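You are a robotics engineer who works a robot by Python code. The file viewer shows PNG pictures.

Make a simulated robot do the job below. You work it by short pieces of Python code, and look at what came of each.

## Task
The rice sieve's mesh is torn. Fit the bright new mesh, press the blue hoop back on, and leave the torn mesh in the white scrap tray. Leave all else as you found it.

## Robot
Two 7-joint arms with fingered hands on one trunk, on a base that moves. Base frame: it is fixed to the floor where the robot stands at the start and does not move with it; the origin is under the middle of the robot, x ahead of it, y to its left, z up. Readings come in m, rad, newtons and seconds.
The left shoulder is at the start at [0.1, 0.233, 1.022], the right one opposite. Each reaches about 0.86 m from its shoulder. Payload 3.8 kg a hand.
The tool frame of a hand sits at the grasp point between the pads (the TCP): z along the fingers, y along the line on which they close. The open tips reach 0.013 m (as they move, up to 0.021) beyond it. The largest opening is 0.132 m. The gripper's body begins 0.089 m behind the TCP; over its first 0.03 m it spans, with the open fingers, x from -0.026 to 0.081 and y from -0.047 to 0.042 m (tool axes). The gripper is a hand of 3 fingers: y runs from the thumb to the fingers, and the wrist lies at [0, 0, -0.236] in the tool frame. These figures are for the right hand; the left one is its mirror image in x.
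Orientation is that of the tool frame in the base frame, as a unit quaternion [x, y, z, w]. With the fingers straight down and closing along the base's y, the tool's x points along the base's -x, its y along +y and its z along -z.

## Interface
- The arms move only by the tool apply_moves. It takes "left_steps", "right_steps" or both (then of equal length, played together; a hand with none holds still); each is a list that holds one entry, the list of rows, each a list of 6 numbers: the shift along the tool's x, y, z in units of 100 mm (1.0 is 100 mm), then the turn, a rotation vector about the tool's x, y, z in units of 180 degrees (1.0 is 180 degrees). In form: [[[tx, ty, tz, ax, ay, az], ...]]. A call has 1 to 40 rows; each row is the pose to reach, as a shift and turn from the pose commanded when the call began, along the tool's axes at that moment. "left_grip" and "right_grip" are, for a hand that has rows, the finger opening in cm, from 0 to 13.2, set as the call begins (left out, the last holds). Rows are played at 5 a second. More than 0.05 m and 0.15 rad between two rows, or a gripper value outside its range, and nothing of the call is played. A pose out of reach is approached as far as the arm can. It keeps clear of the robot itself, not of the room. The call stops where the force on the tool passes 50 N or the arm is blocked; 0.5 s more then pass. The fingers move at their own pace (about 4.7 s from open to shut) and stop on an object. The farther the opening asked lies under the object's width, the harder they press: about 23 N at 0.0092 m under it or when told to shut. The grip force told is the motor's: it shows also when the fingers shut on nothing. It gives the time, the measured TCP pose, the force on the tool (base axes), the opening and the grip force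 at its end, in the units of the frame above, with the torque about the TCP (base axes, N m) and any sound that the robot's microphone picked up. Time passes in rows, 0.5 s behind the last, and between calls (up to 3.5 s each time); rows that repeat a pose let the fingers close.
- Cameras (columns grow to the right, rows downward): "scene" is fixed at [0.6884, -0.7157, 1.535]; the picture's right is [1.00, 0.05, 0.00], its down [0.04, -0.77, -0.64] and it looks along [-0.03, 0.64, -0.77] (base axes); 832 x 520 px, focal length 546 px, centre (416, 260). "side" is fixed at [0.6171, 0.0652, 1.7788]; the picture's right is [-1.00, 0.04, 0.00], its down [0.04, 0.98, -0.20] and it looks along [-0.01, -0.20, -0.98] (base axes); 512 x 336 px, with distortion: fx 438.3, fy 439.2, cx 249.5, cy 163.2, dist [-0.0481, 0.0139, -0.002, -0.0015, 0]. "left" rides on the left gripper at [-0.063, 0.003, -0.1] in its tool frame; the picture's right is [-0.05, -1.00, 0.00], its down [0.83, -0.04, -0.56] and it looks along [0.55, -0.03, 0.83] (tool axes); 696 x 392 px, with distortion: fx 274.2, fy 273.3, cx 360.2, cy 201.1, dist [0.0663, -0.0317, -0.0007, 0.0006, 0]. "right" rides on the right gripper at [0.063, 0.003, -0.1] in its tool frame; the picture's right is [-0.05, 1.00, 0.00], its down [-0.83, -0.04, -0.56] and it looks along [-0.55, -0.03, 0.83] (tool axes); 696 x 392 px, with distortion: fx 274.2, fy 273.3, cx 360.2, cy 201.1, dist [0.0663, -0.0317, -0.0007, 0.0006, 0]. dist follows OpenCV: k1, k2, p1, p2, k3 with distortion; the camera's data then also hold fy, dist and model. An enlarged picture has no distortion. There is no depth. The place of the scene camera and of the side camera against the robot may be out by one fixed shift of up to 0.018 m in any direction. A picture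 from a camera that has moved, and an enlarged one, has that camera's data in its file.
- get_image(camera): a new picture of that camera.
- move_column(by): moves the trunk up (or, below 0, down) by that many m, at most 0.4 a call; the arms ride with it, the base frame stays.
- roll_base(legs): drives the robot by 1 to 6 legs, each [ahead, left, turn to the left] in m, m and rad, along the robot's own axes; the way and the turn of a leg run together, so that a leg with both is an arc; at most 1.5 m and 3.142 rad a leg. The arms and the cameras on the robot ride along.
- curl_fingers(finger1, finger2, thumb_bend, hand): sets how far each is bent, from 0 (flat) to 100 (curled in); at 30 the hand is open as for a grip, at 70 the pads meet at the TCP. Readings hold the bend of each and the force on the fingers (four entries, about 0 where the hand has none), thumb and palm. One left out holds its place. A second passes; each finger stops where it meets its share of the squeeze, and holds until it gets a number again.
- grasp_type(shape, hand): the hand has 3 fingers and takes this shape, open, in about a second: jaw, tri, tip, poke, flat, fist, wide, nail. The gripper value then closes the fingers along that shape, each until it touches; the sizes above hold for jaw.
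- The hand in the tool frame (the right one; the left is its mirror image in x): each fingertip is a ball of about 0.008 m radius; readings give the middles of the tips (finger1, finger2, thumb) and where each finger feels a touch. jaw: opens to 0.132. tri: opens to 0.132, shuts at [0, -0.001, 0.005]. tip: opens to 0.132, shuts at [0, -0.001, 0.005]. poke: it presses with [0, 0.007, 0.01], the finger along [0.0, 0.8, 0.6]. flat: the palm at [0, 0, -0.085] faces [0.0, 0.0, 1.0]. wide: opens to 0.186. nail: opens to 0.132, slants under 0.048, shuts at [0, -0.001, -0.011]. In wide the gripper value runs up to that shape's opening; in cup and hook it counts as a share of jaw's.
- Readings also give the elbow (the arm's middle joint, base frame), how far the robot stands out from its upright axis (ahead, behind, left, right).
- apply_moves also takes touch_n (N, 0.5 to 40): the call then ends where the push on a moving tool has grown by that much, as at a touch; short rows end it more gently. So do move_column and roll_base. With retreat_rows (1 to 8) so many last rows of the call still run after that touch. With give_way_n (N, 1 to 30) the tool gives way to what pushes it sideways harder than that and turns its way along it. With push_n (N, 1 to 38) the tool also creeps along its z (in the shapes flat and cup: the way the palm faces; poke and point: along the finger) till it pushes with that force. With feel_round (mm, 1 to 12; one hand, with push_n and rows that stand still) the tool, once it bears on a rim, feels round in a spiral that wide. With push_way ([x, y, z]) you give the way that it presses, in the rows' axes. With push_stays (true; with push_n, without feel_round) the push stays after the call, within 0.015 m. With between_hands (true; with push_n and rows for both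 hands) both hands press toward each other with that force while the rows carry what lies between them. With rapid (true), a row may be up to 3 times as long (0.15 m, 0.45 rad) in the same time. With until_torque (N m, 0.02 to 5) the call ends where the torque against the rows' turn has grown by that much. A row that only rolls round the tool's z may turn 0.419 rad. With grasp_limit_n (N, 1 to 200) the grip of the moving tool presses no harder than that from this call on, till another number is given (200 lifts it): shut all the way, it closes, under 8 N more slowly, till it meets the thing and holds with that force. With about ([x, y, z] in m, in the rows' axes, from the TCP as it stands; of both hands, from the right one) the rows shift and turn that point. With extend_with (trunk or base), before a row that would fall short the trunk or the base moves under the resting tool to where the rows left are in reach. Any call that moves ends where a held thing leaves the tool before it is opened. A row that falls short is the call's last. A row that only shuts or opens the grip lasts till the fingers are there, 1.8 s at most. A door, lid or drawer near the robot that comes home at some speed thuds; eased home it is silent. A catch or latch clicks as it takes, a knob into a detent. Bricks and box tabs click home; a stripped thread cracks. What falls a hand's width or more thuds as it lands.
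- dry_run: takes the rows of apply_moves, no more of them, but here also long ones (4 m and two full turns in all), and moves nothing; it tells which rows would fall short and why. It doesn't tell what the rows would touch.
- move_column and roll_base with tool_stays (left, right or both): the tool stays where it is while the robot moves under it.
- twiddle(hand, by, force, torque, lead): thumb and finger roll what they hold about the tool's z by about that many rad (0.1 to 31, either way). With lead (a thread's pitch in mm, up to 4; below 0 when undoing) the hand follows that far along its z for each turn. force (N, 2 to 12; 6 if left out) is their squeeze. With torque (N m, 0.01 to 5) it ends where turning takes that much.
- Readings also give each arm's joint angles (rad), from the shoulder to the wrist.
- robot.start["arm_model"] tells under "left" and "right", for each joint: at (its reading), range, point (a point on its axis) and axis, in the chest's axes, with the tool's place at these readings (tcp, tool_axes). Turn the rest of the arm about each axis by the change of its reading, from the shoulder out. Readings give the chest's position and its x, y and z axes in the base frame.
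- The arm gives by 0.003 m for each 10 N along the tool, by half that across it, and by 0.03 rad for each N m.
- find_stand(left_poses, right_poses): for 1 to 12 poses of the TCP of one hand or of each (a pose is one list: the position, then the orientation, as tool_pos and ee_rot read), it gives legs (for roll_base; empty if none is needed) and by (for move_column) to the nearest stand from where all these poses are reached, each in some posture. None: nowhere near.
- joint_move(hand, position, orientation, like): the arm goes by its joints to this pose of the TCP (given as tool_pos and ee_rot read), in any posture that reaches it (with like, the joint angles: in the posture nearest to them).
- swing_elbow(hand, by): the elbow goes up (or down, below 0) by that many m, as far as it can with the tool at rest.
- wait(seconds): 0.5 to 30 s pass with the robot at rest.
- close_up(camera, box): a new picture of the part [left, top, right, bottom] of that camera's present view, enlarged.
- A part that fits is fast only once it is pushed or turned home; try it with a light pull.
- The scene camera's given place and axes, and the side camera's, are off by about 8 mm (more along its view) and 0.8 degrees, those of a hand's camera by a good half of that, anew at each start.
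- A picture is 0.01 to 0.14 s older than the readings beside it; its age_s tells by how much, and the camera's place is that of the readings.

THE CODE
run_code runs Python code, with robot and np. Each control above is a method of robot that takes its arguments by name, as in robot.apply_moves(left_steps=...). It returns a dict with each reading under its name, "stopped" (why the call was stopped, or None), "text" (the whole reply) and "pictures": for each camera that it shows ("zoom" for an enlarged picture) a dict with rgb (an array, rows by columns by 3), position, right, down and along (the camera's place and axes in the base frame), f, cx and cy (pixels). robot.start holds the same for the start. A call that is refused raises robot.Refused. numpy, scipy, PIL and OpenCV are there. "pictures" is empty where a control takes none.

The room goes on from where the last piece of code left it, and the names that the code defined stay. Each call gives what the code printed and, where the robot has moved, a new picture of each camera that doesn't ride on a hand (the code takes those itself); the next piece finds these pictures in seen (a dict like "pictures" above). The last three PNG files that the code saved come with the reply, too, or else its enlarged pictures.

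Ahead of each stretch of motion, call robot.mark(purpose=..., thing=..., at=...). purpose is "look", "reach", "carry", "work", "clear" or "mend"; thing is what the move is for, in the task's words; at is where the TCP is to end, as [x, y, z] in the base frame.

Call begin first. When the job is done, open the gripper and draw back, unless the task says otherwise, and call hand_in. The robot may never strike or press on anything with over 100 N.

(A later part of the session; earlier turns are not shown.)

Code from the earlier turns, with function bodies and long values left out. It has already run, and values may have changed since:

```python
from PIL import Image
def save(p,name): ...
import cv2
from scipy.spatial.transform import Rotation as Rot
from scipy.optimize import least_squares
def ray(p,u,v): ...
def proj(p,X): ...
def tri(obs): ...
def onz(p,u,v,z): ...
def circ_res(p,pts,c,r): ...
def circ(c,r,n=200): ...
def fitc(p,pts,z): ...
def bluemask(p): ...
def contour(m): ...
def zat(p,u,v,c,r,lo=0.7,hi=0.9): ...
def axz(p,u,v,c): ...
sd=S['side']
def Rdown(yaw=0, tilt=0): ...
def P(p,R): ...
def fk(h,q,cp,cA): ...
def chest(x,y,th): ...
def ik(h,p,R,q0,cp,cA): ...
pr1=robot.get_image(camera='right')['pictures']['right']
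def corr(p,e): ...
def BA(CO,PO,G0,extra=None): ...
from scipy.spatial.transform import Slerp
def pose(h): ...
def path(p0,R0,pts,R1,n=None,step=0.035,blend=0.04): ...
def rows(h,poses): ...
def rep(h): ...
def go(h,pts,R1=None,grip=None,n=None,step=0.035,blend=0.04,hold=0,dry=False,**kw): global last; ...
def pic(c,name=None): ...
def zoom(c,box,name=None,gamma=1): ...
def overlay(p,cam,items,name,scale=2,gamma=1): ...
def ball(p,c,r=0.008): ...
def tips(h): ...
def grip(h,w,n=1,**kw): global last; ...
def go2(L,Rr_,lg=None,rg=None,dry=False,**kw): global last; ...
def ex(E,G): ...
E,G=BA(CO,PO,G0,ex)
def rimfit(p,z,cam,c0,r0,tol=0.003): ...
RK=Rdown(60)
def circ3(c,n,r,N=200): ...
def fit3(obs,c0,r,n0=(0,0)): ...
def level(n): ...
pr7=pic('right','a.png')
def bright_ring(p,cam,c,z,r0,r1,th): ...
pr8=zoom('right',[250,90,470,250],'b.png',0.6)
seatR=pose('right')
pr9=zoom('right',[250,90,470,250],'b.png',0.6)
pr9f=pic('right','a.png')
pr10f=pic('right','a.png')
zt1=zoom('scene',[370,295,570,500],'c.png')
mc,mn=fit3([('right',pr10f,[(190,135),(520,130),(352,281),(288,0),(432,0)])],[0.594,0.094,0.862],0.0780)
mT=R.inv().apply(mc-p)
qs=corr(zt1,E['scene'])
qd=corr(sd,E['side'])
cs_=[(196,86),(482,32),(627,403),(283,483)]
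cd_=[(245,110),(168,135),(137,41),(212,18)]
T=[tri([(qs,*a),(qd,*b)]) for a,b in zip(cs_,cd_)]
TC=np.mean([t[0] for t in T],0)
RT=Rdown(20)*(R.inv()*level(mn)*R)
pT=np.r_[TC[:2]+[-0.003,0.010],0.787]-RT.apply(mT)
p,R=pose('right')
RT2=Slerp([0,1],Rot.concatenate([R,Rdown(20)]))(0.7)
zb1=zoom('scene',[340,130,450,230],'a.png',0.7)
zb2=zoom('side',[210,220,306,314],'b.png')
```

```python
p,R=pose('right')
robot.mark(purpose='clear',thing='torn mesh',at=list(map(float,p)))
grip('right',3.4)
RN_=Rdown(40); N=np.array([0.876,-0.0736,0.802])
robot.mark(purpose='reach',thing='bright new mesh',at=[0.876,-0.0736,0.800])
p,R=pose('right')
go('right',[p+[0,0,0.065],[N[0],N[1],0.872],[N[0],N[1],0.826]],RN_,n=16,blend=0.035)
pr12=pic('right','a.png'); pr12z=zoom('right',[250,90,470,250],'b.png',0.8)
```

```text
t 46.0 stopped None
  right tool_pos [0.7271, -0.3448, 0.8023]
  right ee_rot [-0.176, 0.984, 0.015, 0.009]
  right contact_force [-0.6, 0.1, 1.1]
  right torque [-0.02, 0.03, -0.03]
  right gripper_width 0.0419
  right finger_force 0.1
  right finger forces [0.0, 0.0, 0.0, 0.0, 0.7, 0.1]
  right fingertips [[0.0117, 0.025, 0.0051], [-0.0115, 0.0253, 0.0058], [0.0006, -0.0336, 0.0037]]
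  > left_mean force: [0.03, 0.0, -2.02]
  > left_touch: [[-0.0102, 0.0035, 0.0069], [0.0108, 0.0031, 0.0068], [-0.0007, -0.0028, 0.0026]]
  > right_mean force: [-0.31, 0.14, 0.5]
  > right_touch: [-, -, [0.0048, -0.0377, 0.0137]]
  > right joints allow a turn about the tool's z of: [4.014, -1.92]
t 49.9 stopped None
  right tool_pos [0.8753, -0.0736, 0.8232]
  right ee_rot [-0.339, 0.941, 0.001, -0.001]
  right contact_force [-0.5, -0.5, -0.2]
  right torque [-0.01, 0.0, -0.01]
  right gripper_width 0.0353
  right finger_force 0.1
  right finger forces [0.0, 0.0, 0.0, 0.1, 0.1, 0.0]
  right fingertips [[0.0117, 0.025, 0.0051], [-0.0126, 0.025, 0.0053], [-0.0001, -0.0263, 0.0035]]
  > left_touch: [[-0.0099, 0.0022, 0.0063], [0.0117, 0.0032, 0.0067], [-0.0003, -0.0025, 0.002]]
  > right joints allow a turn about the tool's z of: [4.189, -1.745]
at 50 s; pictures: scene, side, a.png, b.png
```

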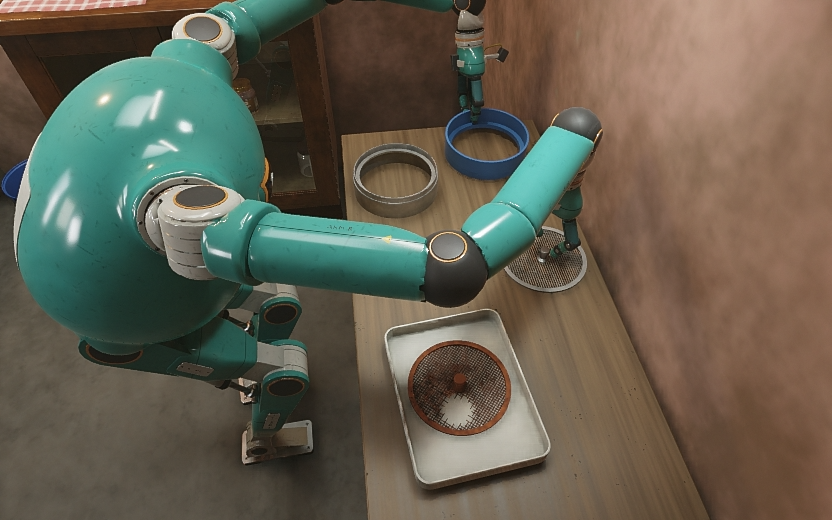

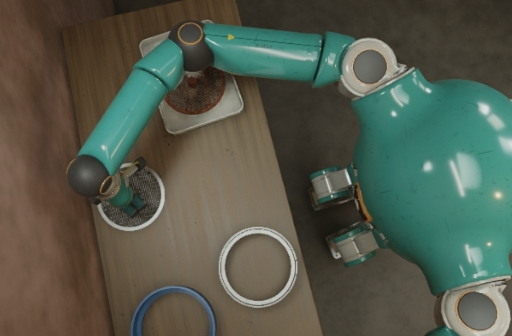

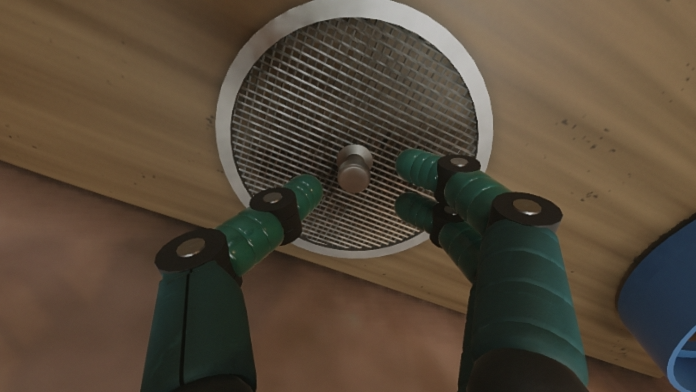

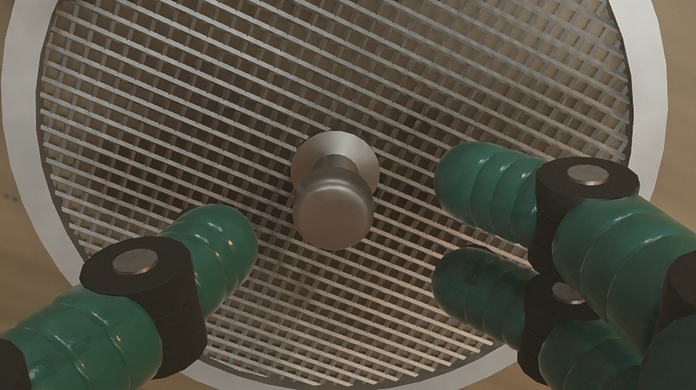

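```python
from scipy.ndimage import map_coordinates, gaussian_filter
def edges(p,cam,X,feat,w=6,sign=0,minamp=4):
    U=proj(corr(p,E[cam]),X); T=np.gradient(U,axis=0); T/=np.linalg.norm(T,axis=1)[:,None]; Nn=np.c_[T[:,1],-T[:,0]]
    if np.mean(np.sum(Nn*(U-np.median(U,0)),1))<0: Nn=-Nn
    F=gaussian_filter(feat.astype(float),0.7); H,W=F.shape; s=np.arange(-w,w+.01,0.25); out=[]
    h=cv2.cvtColor(p['rgb'],cv2.COLOR_RGB2HSV); green=cv2.dilate(((h[...,0]>55)&(h[...,0]<95)&(h[...,1]>60)).astype(np.uint8),np.ones((13,13),np.uint8))
    for u,n in zip(U,Nn):
        Q=u+s[:,None]*n
        if Q.min()<1 or Q[:,0].max()>W-2 or Q[:,1].max()>H-2 or green[int(u[1]),int(u[0])]: continue
        g=np.gradient(map_coordinates(F,[Q[:,1],Q[:,0]],order=3))*4; g=np.abs(g) if sign==0 else g*sign; i=np.argmax(g)
        if g[i]>minamp and 1<i<len(s)-2: out.append(Q[i])
    return np.array(out)
def rfit(p,cam,pts,z):
    q=corr(p,E[cam]); X=np.array([onz(q,u,v,z) for u,v in pts])[:,:2]; c,r,_=fitc(q,pts,z)
    s=least_squares(lambda x:(np.hypot(*(X-x[:2]).T)-x[2])*1000,np.r_[c,r],loss='cauchy',f_scale=0.4,x_scale=0.001)
    return s.x,round(float(np.median(np.abs(s.fun))),2),len(pts)
def show(p,pts,name,gamma=0.7):
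    im=cv2.resize(np.clip((p['rgb']/255.)**gamma*255,0,255).astype(np.uint8),None,fx=2,fy=2,interpolation=cv2.INTER_CUBIC)
    for u,v in pts: cv2.circle(im,(int(round(2*u+.5)),int(round(2*v+.5))),1,(255,255,0),-1)
    Image.fromarray(im).save(name)
c,r,_=fitc(corr(pr12,E['right']),[(215,120),(494,120),(352,258),(310,0)],0.781)
eN=edges(pr12,'right',circ(np.r_[c,0.781],r),pr12['rgb'][...,2],sign=-1); show(pr12,eN,'a.png')
for z in (0.778,0.780,0.782): print('new',z,rfit(pr12,'right',eN,z))
red=lambda p:p['rgb'][...,0].astype(float)-p['rgb'][...,2]
for pp in (pr7,pr9f):
    eO=edges(pp,'right',circ([0.5949,0.0944,0.8225],0.0775),red(pp),w=4,sign=-1)
    for z in (0.820,0.822): print('old',z,rfit(pp,'right',eO,z))
show(pr9f,eO,'b.png')
print('knob',onz(corr(pr12z,E['right']),333,215,0.800),'old knob',onz(corr(pr8,E['right']),327,271,0.8415),onz(corr(pr9,E['right']),344,272,0.8415),seatR[0])
```

```text
new 0.778 (array([ 0.8779, -0.0742,  0.0785]), 0.06, 137)
new 0.78 (array([ 0.8771, -0.0747,  0.0775]), 0.06, 137)
new 0.782 (array([ 0.8763, -0.0752,  0.0764]), 0.06, 137)
old 0.82 (array([0.5951, 0.095 , 0.0781]), 0.12, 132)
old 0.822 (array([0.5946, 0.0943, 0.0772]), 0.11, 132)
old 0.82 (array([0.594 , 0.0934, 0.0779]), 0.06, 78)
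old 0.822 (array([0.5934, 0.0925, 0.0767]), 0.06, 78)
knob [ 0.8769 -0.0747  0.8   ] old knob [0.5931 0.0933 0.8415] [0.5933 0.0925 0.8415] [0.5939 0.0924 0.8399]
at 50 s; pictures: a.png, b.png
```

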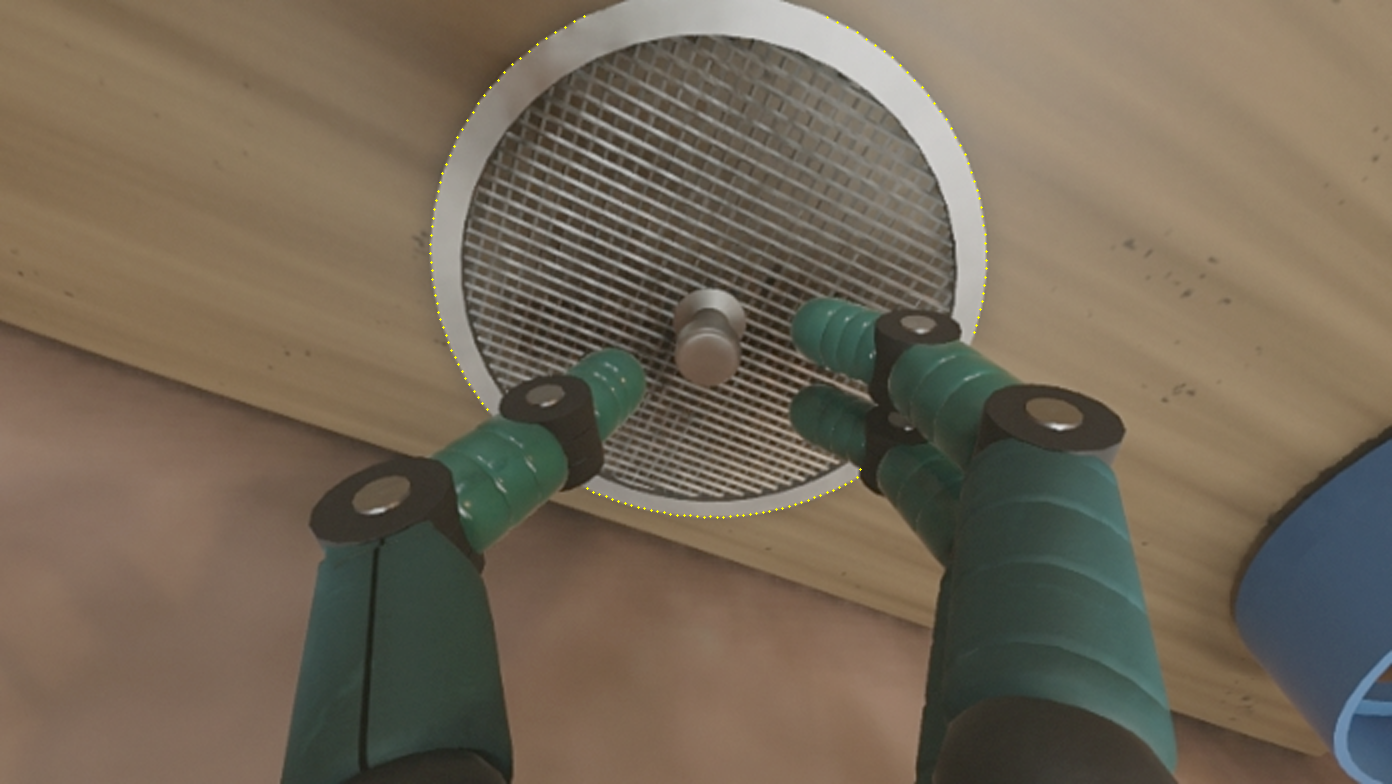

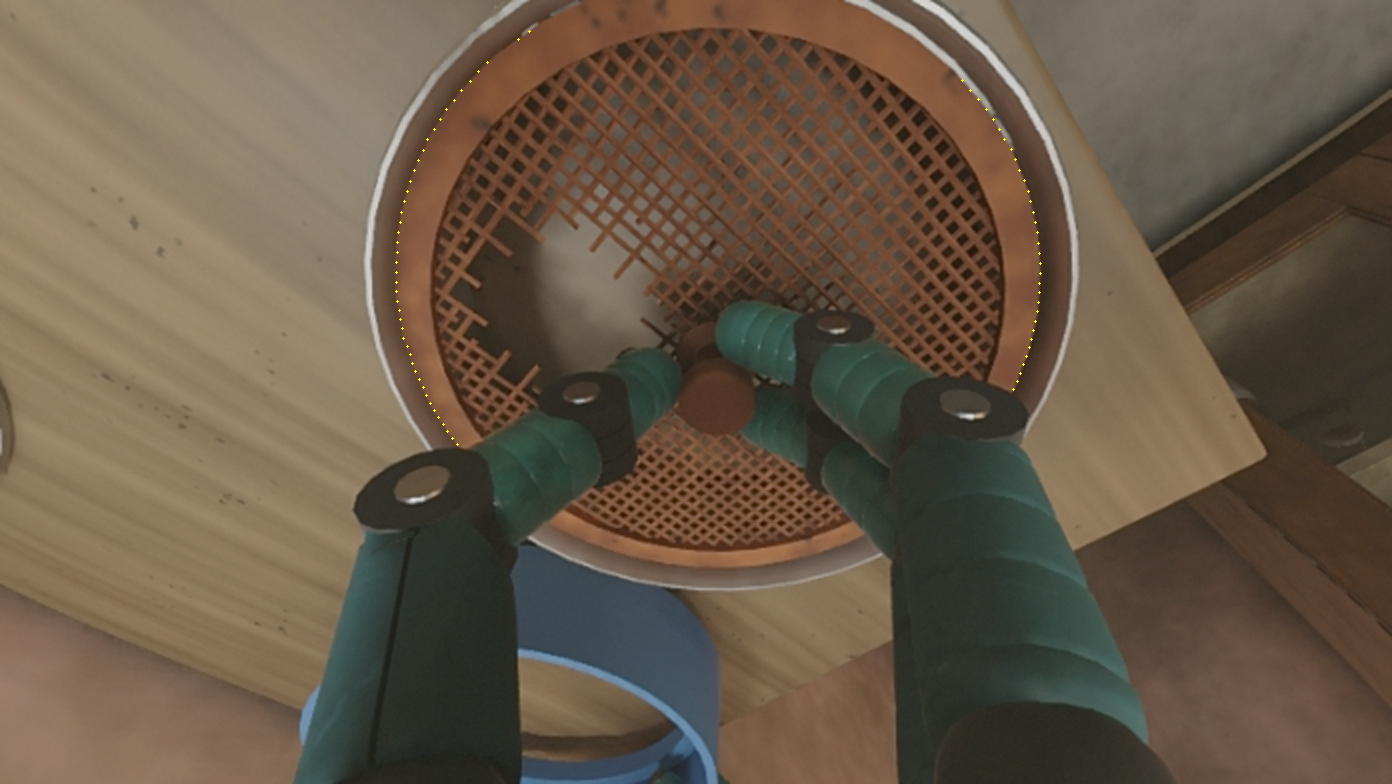

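```python
pN=np.array([0.8775,-0.0745,0.8005])-RN_.apply([0.0007,0.0005,0])
robot.mark(purpose='reach',thing='bright new mesh',at=list(map(float,pN)))
go('right',[pN],RN_,n=4,grip=2.6)
pr13z=zoom('right',[250,90,470,250],'a.png',0.8)
grip('right',0,grasp_limit_n=14)
pr14z=zoom('right',[250,90,470,250],'b.png',0.8); pr14=pic('right','c.png')
```

```text
t 51.0 stopped None
  right tool_pos [0.8804, -0.0748, 0.8024]
  right ee_rot [-0.343, 0.939, -0.001, -0.003]
  right contact_force [0.0, 0.5, -0.3]
  right torque [0.0, 0.0, -0.01]
  right gripper_width 0.027
  right finger_force 0.1
  right finger forces [0.0, 0.0, 0.0, 0.0, 0.0, 0.1]
  right fingertips [[0.0115, 0.0205, 0.0047], [-0.0119, 0.0216, 0.0047], [0.0, -0.0215, 0.0041]]
  > left_touch: [[-0.0108, 0.0023, 0.0076], [0.0116, 0.0019, 0.0066], [0.0001, -0.0028, 0.0018]]
  > right joints allow a turn about the tool's z of: [4.189, -1.745]
t 52.9 stopped None
  right tool_pos [0.8804, -0.075, 0.8024]
  right ee_rot [-0.343, 0.939, -0.001, -0.003]
  right contact_force [-0.4, 0.3, 0.1]
  right torque [-0.03, -0.01, 0.0]
  right gripper_width 0.0099
  right finger_force 9.9
  right finger forces [4.6, 3.3, 0.1, 0.1, 6.7, 0.0]
  right fingertips [[0.0127, 0.0112, 0.0047], [-0.0115, 0.0062, 0.0052], [-0.0002, -0.0153, 0.0026]]
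  > left_mean force: [-0.09, -0.06, -1.97]
  > left_touch: [[-0.0098, 0.0025, 0.0073], [0.0111, 0.0028, 0.0069], [0.0, -0.0021, 0.0022]]
  > right_mean force: [-0.16, 0.09, 0.23]
  > right_touch: [[0.0083, 0.0075, 0.0028], [-0.0059, 0.0052, 0.0034], [0.0, -0.0086, 0.0031]]
  > right joints allow a turn about the tool's z of: [4.189, -1.745]
at 53 s; pictures: scene, side, a.png, b.png, c.png
```

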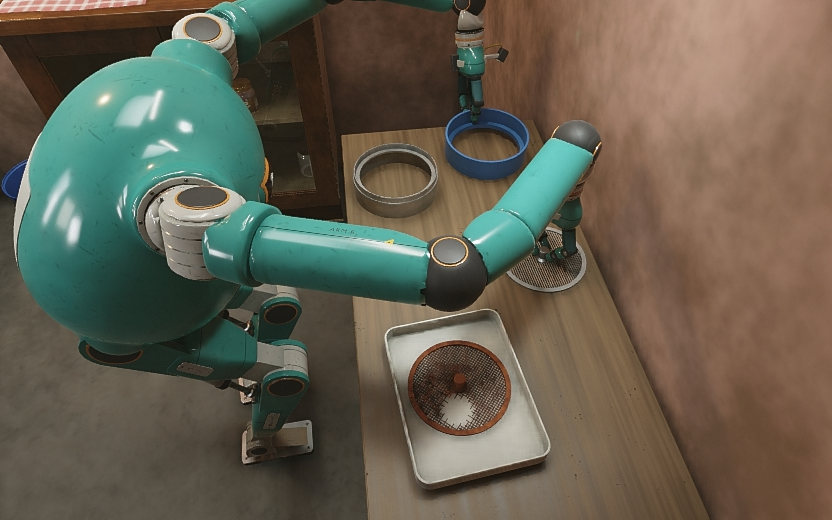

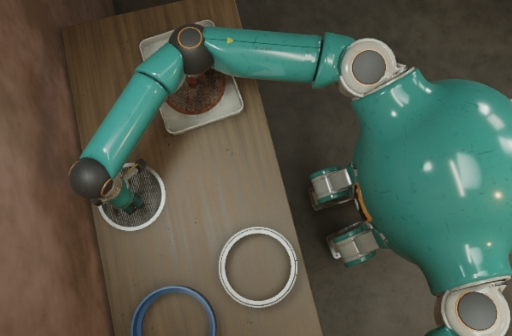

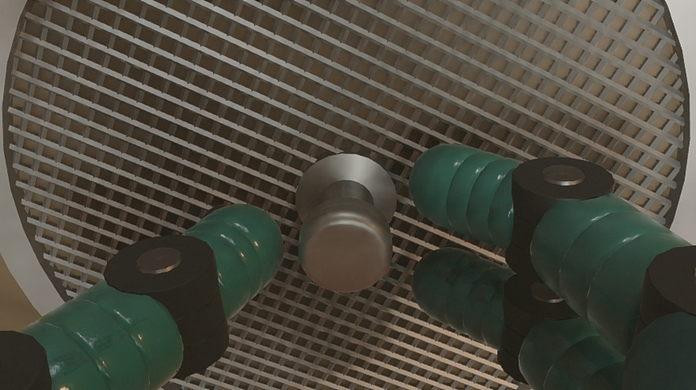

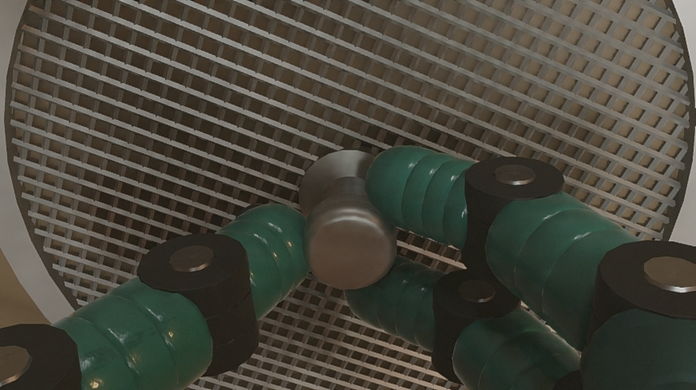

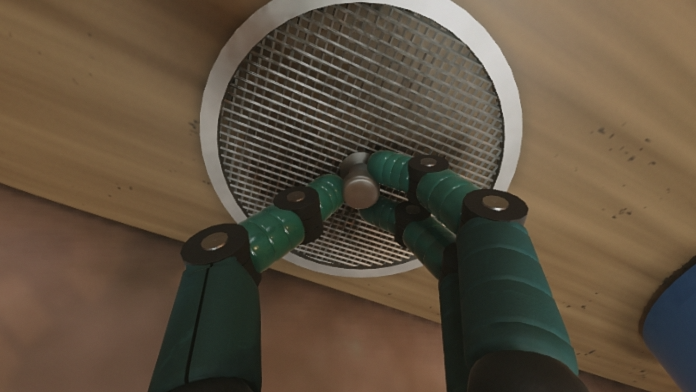

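```python
qs=corr(zb1,E['scene']); qd=corr(zb2,E['side'])
for z in (0.826,0.828,0.830): print('lip',z,fitc(qs,[(201.5,210),(636,205),(420,68),(415,356)],z),fitc(qd,[(120.5,168),(390.5,168),(255,30),(255,303)],z))
for z in (0.816,0.818,0.820): print('shoulder',z,fitc(qs,[(197,238),(641,232),(415,384)],z),fitc(qd,[(116,168),(394.5,168),(255,24),(255,309)],z))
for z in (0.816,0.818,0.820): print('shelf',z,fitc(qs,[(232,240),(606,235),(420,109)],z),fitc(qd,[(139,168),(372,168),(255,46),(255,286)],z))
p,R=pose('right'); B=np.array([0.5932,0.0943])
robot.mark(purpose='carry',thing='bright new mesh',at=[0.5935,0.095,0.843])
go('right',[p+[-0.003,0,0.085],[B[0]+0.001,B[1]+0.002,0.89],[B[0]+0.001,B[1]+0.002,0.868]],RK,n=18,blend=0.035)
pr15=pic('right','a.png'); zd6=zoom('side',[210,220,306,314],'b.png'); pl11=pic('left','c.png')
```

```text
lip 0.826 (array([0.5931, 0.0985]), np.float64(0.08246925912568308), np.float64(8.044842124144147e-05)) (array([0.5925, 0.0949]), np.float64(0.0812580521146914), np.float64(0.000649687619918668))
lip 0.828 (array([0.5934, 0.0962]), np.float64(0.0822387478345483), np.float64(8.022355843018414e-05)) (array([0.5926, 0.0948]), np.float64(0.0810881477580926), np.float64(0.0006483291729195462))
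lip 0.83 (array([0.5936, 0.0939]), np.float64(0.08200823654341532), np.float64(7.99986956188995e-05)) (array([0.5927, 0.0948]), np.float64(0.0809182434014948), np.float64(0.0006469707259203656))
shoulder 0.816 (array([0.5931, 0.0968]), np.float64(0.08482186372270611), np.float64(4.095449901226042e-16)) (array([0.5924, 0.0951]), np.float64(0.08519960308274127), np.float64(0.00016903315489257416))
shoulder 0.818 (array([0.5934, 0.0945]), np.float64(0.08458804438756053), np.float64(2.6678420316036424e-16)) (array([0.5925, 0.095 ]), np.float64(0.08502330042201207), np.float64(0.00016868337632692094))
shoulder 0.82 (array([0.5936, 0.0922]), np.float64(0.08435422505241015), np.float64(8.03900797642308e-17)) (array([0.5925, 0.0949]), np.float64(0.08484699776128067), np.float64(0.00016833359776129858))
shelf 0.816 (array([0.5931, 0.0963]), np.float64(0.07148063979565732), np.float64(3.8973282508321004e-16)) (array([0.5923, 0.0952]), np.float64(0.0715184193177144), np.float64(8.915910638819994e-05))
shelf 0.818 (array([0.5934, 0.094 ]), np.float64(0.07128359678174988), np.float64(1.508932463265934e-16)) (array([0.5924, 0.0952]), np.float64(0.07137042698957188), np.float64(8.897461036807288e-05))
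shelf 0.82 (array([0.5936, 0.0918]), np.float64(0.07108655376784524), np.float64(3.190885400531831e-16)) (array([0.5924, 0.0951]), np.float64(0.0712224346614329), np.float64(8.879011434796383e-05))
t 57.0 stopped None
  right tool_pos [0.594, 0.0969, 0.8663]
  right ee_rot [-0.5, 0.866, 0.001, 0.003]
  right contact_force [-0.2, 0.1, -2.1]
  right torque [-0.02, 0.01, -0.04]
  right gripper_width 0.0088
  right finger_force 14.3
  right finger forces [9.3, 4.6, 0.0, 0.0, 11.6, 0.1]
  right fingertips [[0.0127, 0.0112, 0.0047], [-0.0118, 0.0044, 0.0049], [-0.0002, -0.0153, 0.0026]]
  > left_touch: [[-0.0098, 0.0022, 0.0067], [0.0109, 0.0029, 0.0078], [-0.0007, -0.0017, 0.0019]]
  > right_touch: [[0.0077, 0.0076, 0.0032], [-0.0072, 0.0028, 0.0021], [0.0, -0.0072, 0.0032]]
  > right joints allow a turn about the tool's z of: [3.665, -2.269]
at 57 s; pictures: scene, side, a.png, b.png, c.png
```

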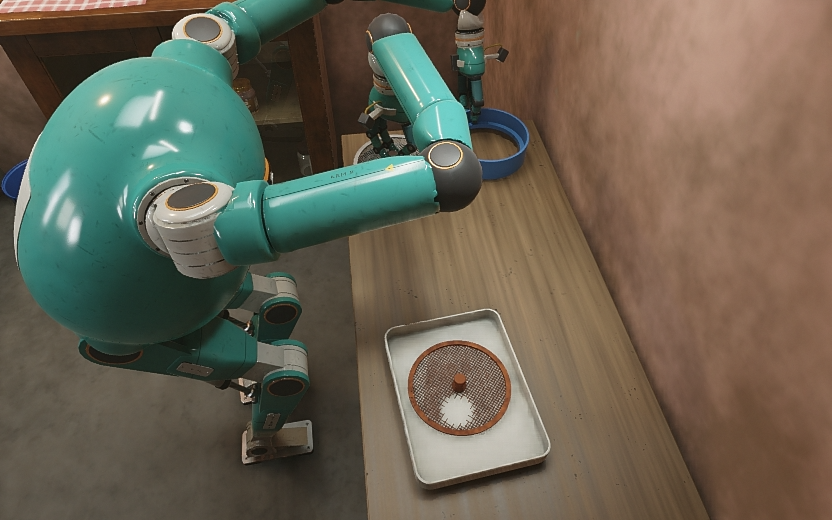

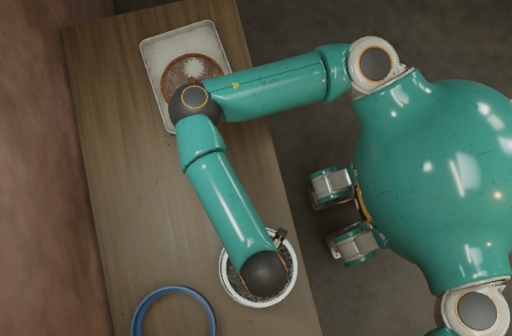

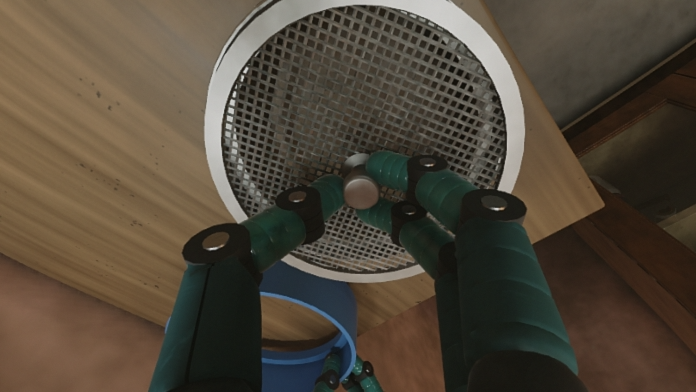

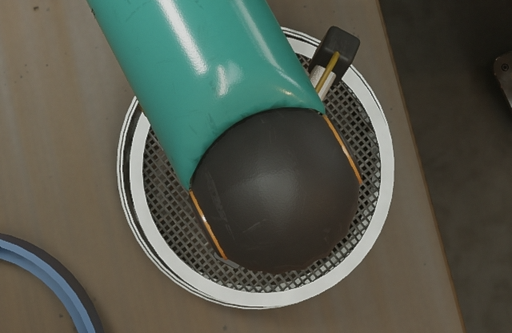

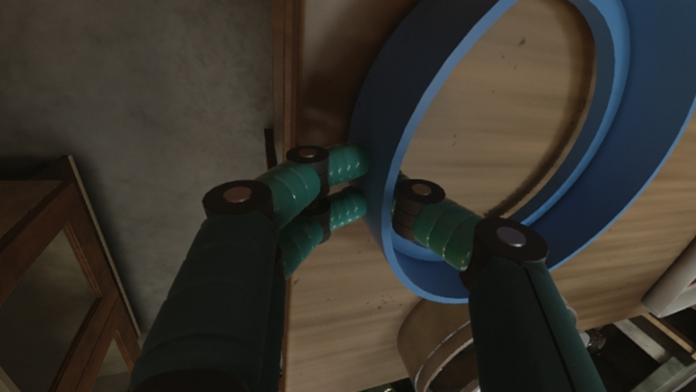

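```python
def fit3q(obs,c0,r,n0=(0,0),axis=None):
    def f(x):
        n=np.array([x[3],x[4],1]); n/=np.linalg.norm(n); out=[]
        for cam,p,pts in obs:
            q=corr(p,E[cam]); o=q['position']; D=RAYS[id(pts)]
            X=o+D*(((x[:3]-o)@n)/(D@n))[:,None]; out+=list((np.linalg.norm(X-x[:3],axis=1)-r)*1000)
        if axis:
            for cam,p,uv,h in axis:
                o,d=ray(corr(p,E[cam]),*uv); w=x[:3]+h*n-o; out+=list((w-d*(w@d))*1000*2)
        return np.array(out)
    RAYS={id(pts):np.array([ray(corr(p,E[cam]),u,v)[1] for u,v in pts]) for cam,p,pts in obs}
    s=least_squares(f,np.r_[c0,n0],x_scale=[.001,.001,.001,.01,.01],loss='soft_l1',f_scale=0.4)
    n=np.array([s.x[3],s.x[4],1]); n/=np.linalg.norm(n); print('med res',np.median(abs(s.fun)).round(2),len(s.fun),'c',s.x[:3],'n',n,'tilt',np.degrees(np.arccos(n[2])).round(1))
    return s.x[:3],n
c,r,_=fitc(corr(pr14,E['right']),[(199,125),(523,125),(355,277),(272,0)],0.779)
e14=edges(pr14,'right',circ(np.r_[c,0.779],r),pr14['rgb'][...,2],sign=-1)
c14,n14=fit3q([('right',pr14,e14)],np.r_[c,0.779],0.078,axis=[('right',pr14,(361.5,195),0.020)])
c,r,_=fitc(corr(pr15,E['right']),[(204,130),(525,125),(355,283),(452,0)],0.843)
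e15=edges(pr15,'right',circ(np.r_[c,0.843],r),pr15['rgb'][...,2],sign=-1,w=5); show(pr15,e15,'a.png')
c15,n15=fit3q([('right',pr15,e15)],np.r_[c,0.843],0.078,axis=[('right',pr15,(361.7,195),0.020)])
q=corr(zd6,E['side']); c,r,_=fitc(q,[(129,175),(394,175),(262,307)],0.843); 
e6=edges(zd6,'side',circ(np.r_[c,0.843],r),zd6['rgb'][...,2],sign=-1,w=2,minamp=15); print('side',rfit(zd6,'side',e6,0.843)); show(zd6,e6,'b.png')
e6i=edges(zd6,'side',circ(np.r_[c,0.843],r-0.008),zd6['rgb'][...,2],sign=1,w=3,minamp=15); print('side inner',rfit(zd6,'side',e6i,0.843))
eb=edges(zb2,'side',circ([0.5925,0.095,0.818],0.085),zb2['rgb'][...,2],sign=-1,w=2,minamp=10); print('base',rfit(zb2,'side',eb,0.818))
zs5=zoom('scene',[340,115,450,185],'c.png')
```

```text
med res 0.08 129 c [ 0.877  -0.0755  0.7815] n [0.0011 0.0031 1.    ] tilt 0.2
med res 0.08 133 c [0.5913 0.0958 0.8468] n [-0.0126 -0.0536  0.9985] tilt 3.2
side (array([0.5896, 0.0967, 0.0789]), 0.12, 139)
side inner (array([0.5895, 0.0966, 0.071 ]), 0.08, 132)
base (array([0.5925, 0.0949, 0.0849]), 0.05, 200)
at 57 s; pictures: a.png, b.png, c.png
```

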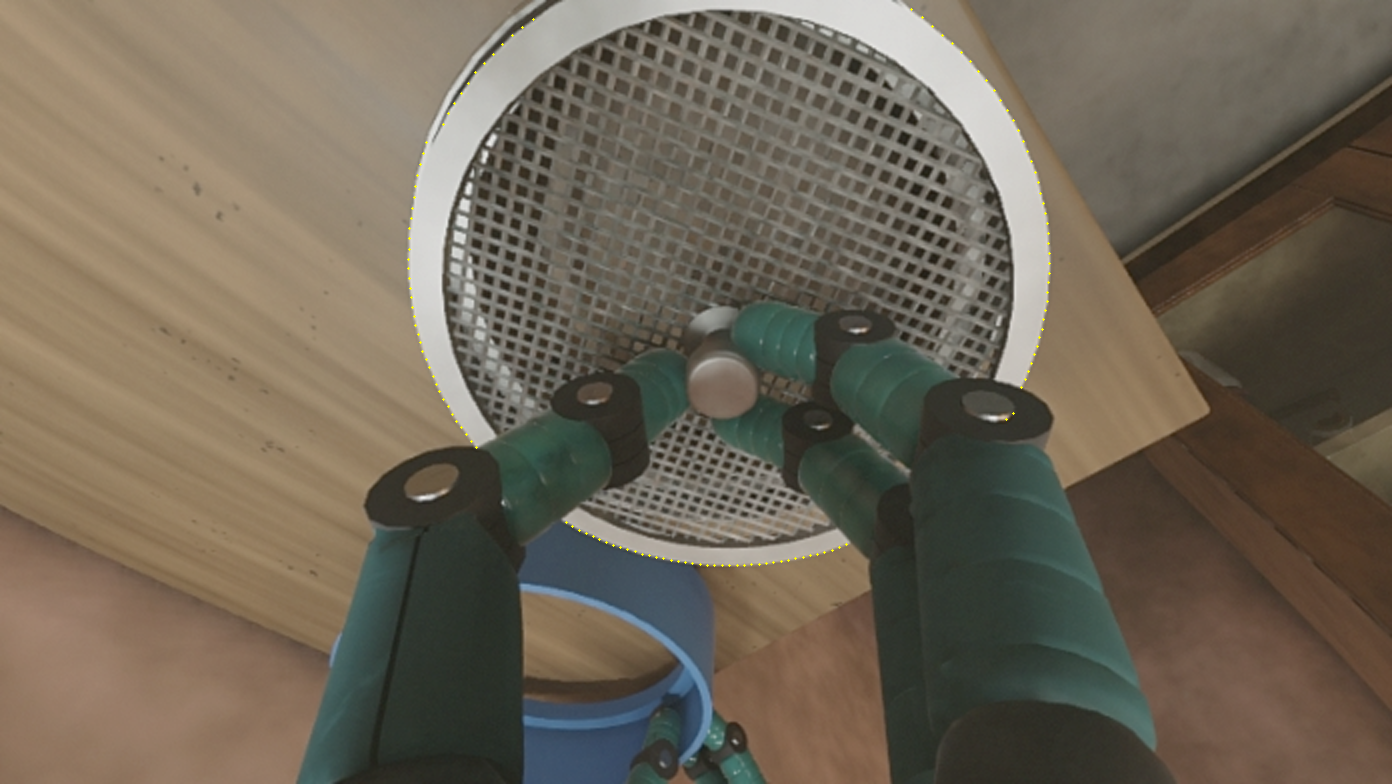

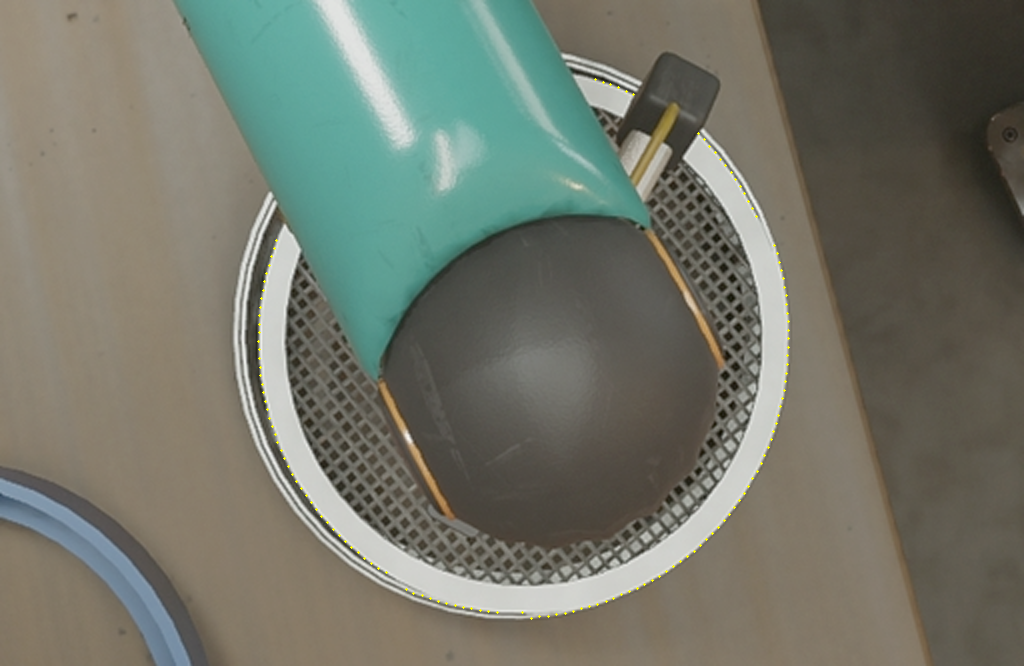

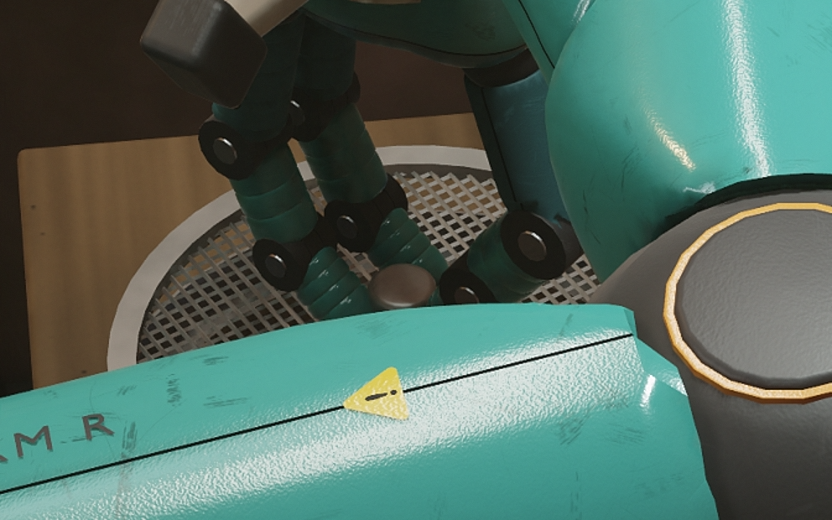

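```python
p,R=pose('right'); Q=level(n15)
cN=np.array([0.5896,0.0967,0.8455]); tgt=np.array([0.5925,0.0949,0.8365])
go('right',[tgt+Q.apply(p-cN)],Q*R,n=4)
zd7=zoom('side',[210,220,306,314])
e7=edges(zd7,'side',circ(tgt,0.071),zd7['rgb'][...,2],sign=1,w=5,minamp=15); f7=rfit(zd7,'side',e7,0.8365); print(f7); show(zd7,e7,'b.png')
pr16=pic('right','a.png')
```

```text
t 58.3 stopped None
  right tool_pos [0.5964, 0.0971, 0.858]
  right ee_rot [-0.5, 0.866, -0.021, -0.015]
  right contact_force [0.5, -0.4, -2.1]
  right torque [0.0, 0.02, 0.02]
  right gripper_width 0.0092
  right finger_force 13.6
  right finger forces [9.9, 4.5, 0.0, 0.0, 11.8, 0.0]
  right fingertips [[0.0118, 0.0109, 0.0053], [-0.0115, 0.0048, 0.0035], [-0.0002, -0.0153, 0.0026]]
  > left_touch: [[-0.0094, 0.0032, 0.0067], [0.0117, 0.003, 0.0066], [-0.0004, -0.0023, 0.0024]]
  > right_touch: [[0.0078, 0.0083, 0.0034], [-0.0065, 0.003, 0.0025], [0.0, -0.0078, 0.0027]]
  > right joints allow a turn about the tool's z of: [3.665, -2.269]
(array([0.5917, 0.0954, 0.0708]), 0.05, 103)
at 58 s; pictures: scene, side, b.png, a.png
```

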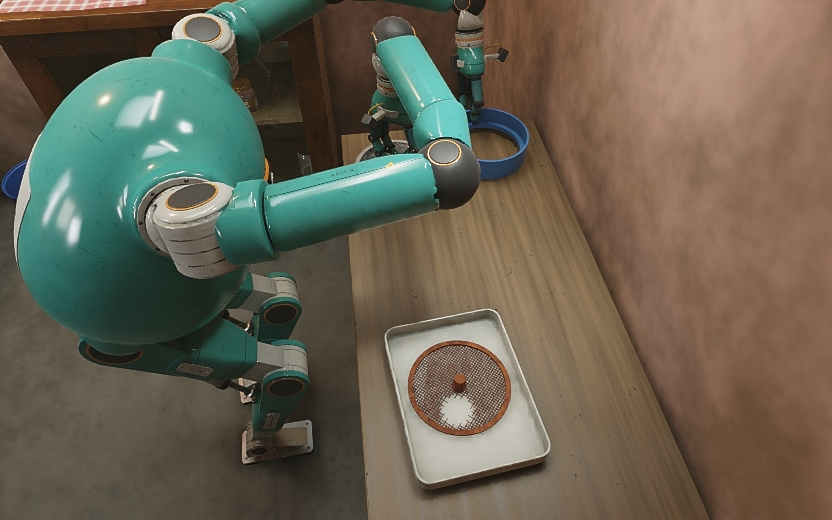

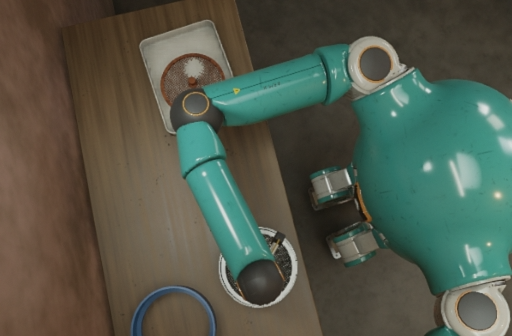

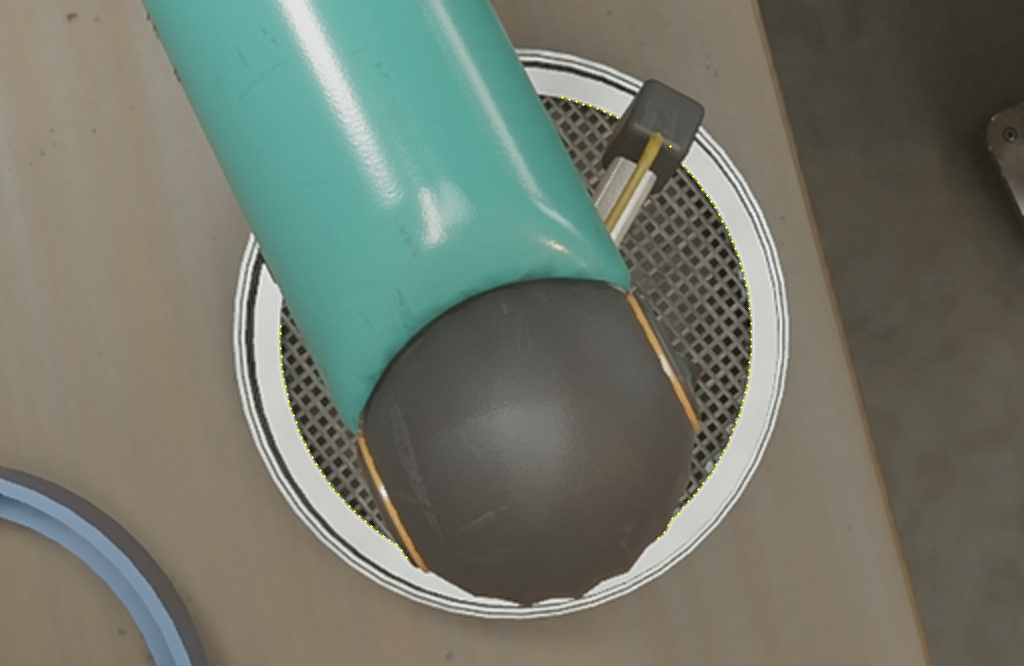

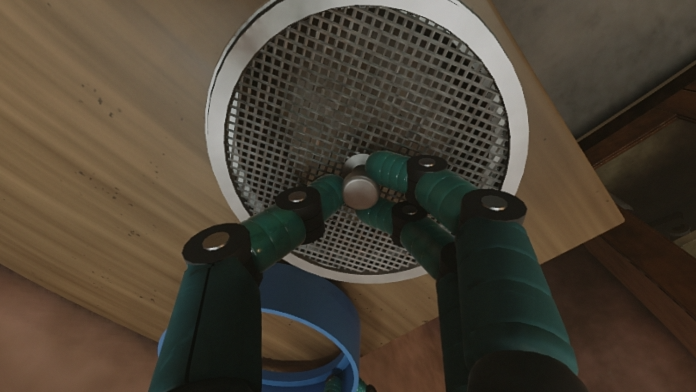

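```python
p,R=pose('right')
go('right',[p+[0.0009,-0.0006,-0.004],p+[0.0009,-0.0006,-0.021]],R,n=7,blend=0.002,touch_n=4)
zd8=zoom('side',[210,220,306,314])
e8=edges(zd8,'side',circ([0.5925,0.0949,0.822],0.071),zd8['rgb'][...,2],sign=1,w=5,minamp=15); print(rfit(zd8,'side',e8,0.822)); show(zd8,[],'b.png')
pr17=pic('right'); show(pr17,[],'a.png')
```

```text
t 60.1 stopped None
  right tool_pos [0.5973, 0.0962, 0.8371]
  right ee_rot [-0.501, 0.865, -0.019, -0.016]
  right contact_force [0.8, -0.4, 0.3]
  right torque [0.03, 0.08, 0.0]
  right gripper_width 0.0073
  right finger_force 13.6
  right finger forces [13.9, 5.0, 0.0, 0.0, 9.8, 0.0]
  right fingertips [[0.0122, 0.008, 0.0037], [-0.012, 0.0032, 0.0031], [0.0004, -0.0121, 0.0027]]
  > left_touch: [[-0.0101, 0.0031, 0.0062], [0.0112, 0.0035, 0.0077], [-0.0005, -0.0027, 0.0024]]
  > right_touch: [[0.0086, 0.0072, 0.0058], [-0.0068, 0.0044, -0.0001], [0.0014, -0.0069, -0.0023]]
  > right joints allow a turn about the tool's z of: [3.665, -2.269]
(array([0.5929, 0.0949, 0.0706]), 0.07, 120)
at 60 s; pictures: scene, side, b.png, a.png
```

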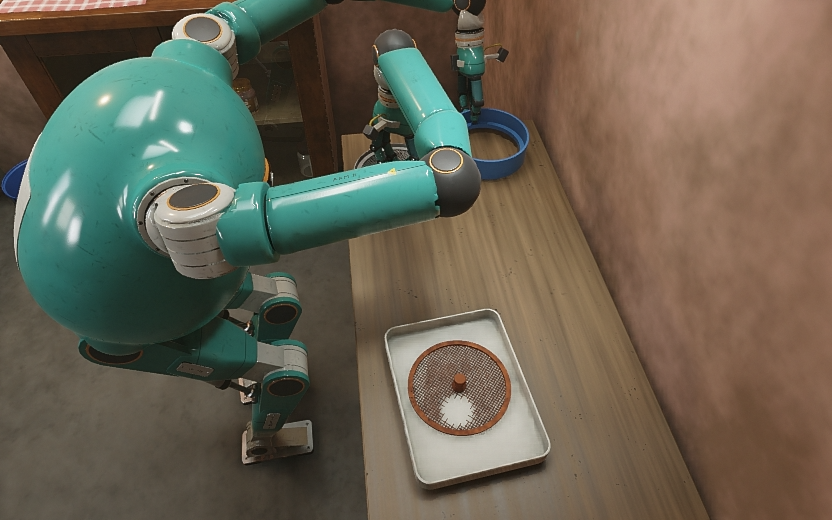

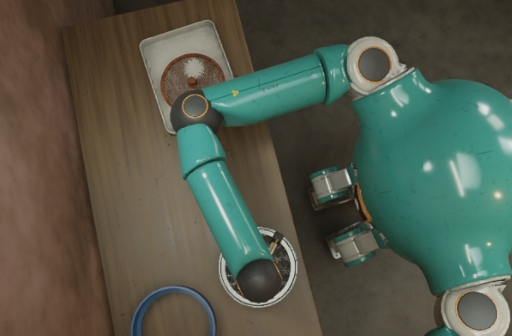

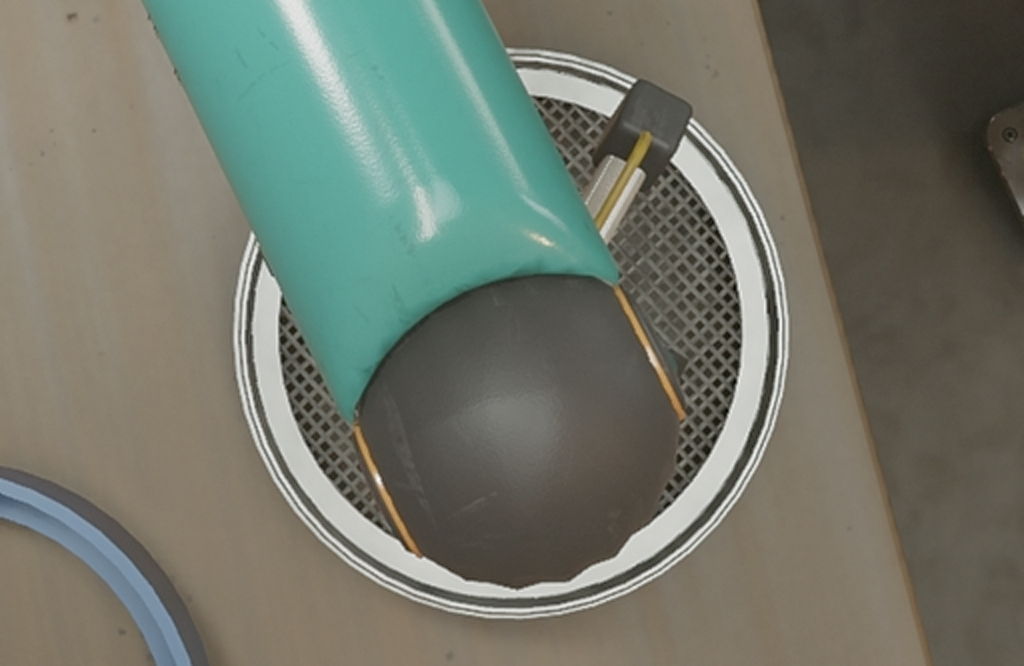

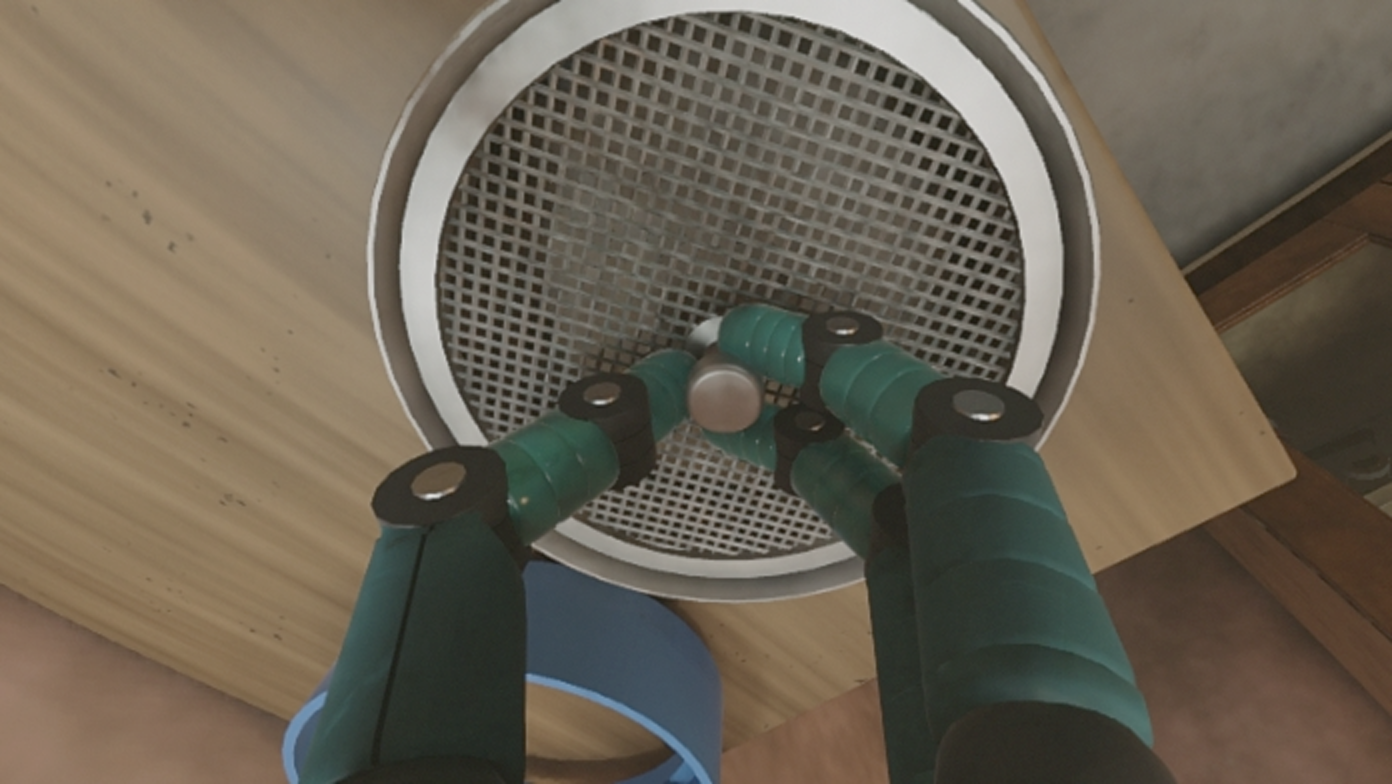

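```python
p,R=pose('right')
robot.mark(purpose='clear',thing='bright new mesh',at=[0.675,-0.085,0.92])
last=robot.apply_moves(right_steps=[[[0,0,-0.01,0,0,0],[0,0,-0.02,0,0,0]]+[[0,0,-0.025,0,0,0]]*3],right_grip=3.2,grasp_limit_n=200); rep('right')
zh=zoom('scene',[435,100,540,190],'c.png',0.8); zlh=zoom('left',[330,0,696,310],'b.png',0.6)
```

```text
t 61.3 stopped None
  right tool_pos [0.5988, 0.0935, 0.8405]
  right ee_rot [-0.5, 0.865, -0.021, -0.015]
  right contact_force [-0.1, -0.9, 0.3]
  right torque [0.01, -0.03, 0.03]
  right gripper_width 0.0309
  right finger_force 0.0
  right finger forces [0.0, 0.1, 0.1, 0.0, 0.0, 0.0]
  right fingertips [[0.0118, 0.0238, 0.005], [-0.0121, 0.0243, 0.0049], [0.0004, -0.0241, 0.0037]]
  > left_mean force: [0.16, 0.09, -2.05]
  > left_touch: [[-0.0097, 0.0028, 0.0072], [0.0111, 0.003, 0.0073], [0.0, -0.0017, 0.0015]]
  > right_mean force: [0.09, -0.09, 0.06]
  > right joints allow a turn about the tool's z of: [3.665, -2.269]
at 61 s; pictures: scene, side, c.png, b.png
```

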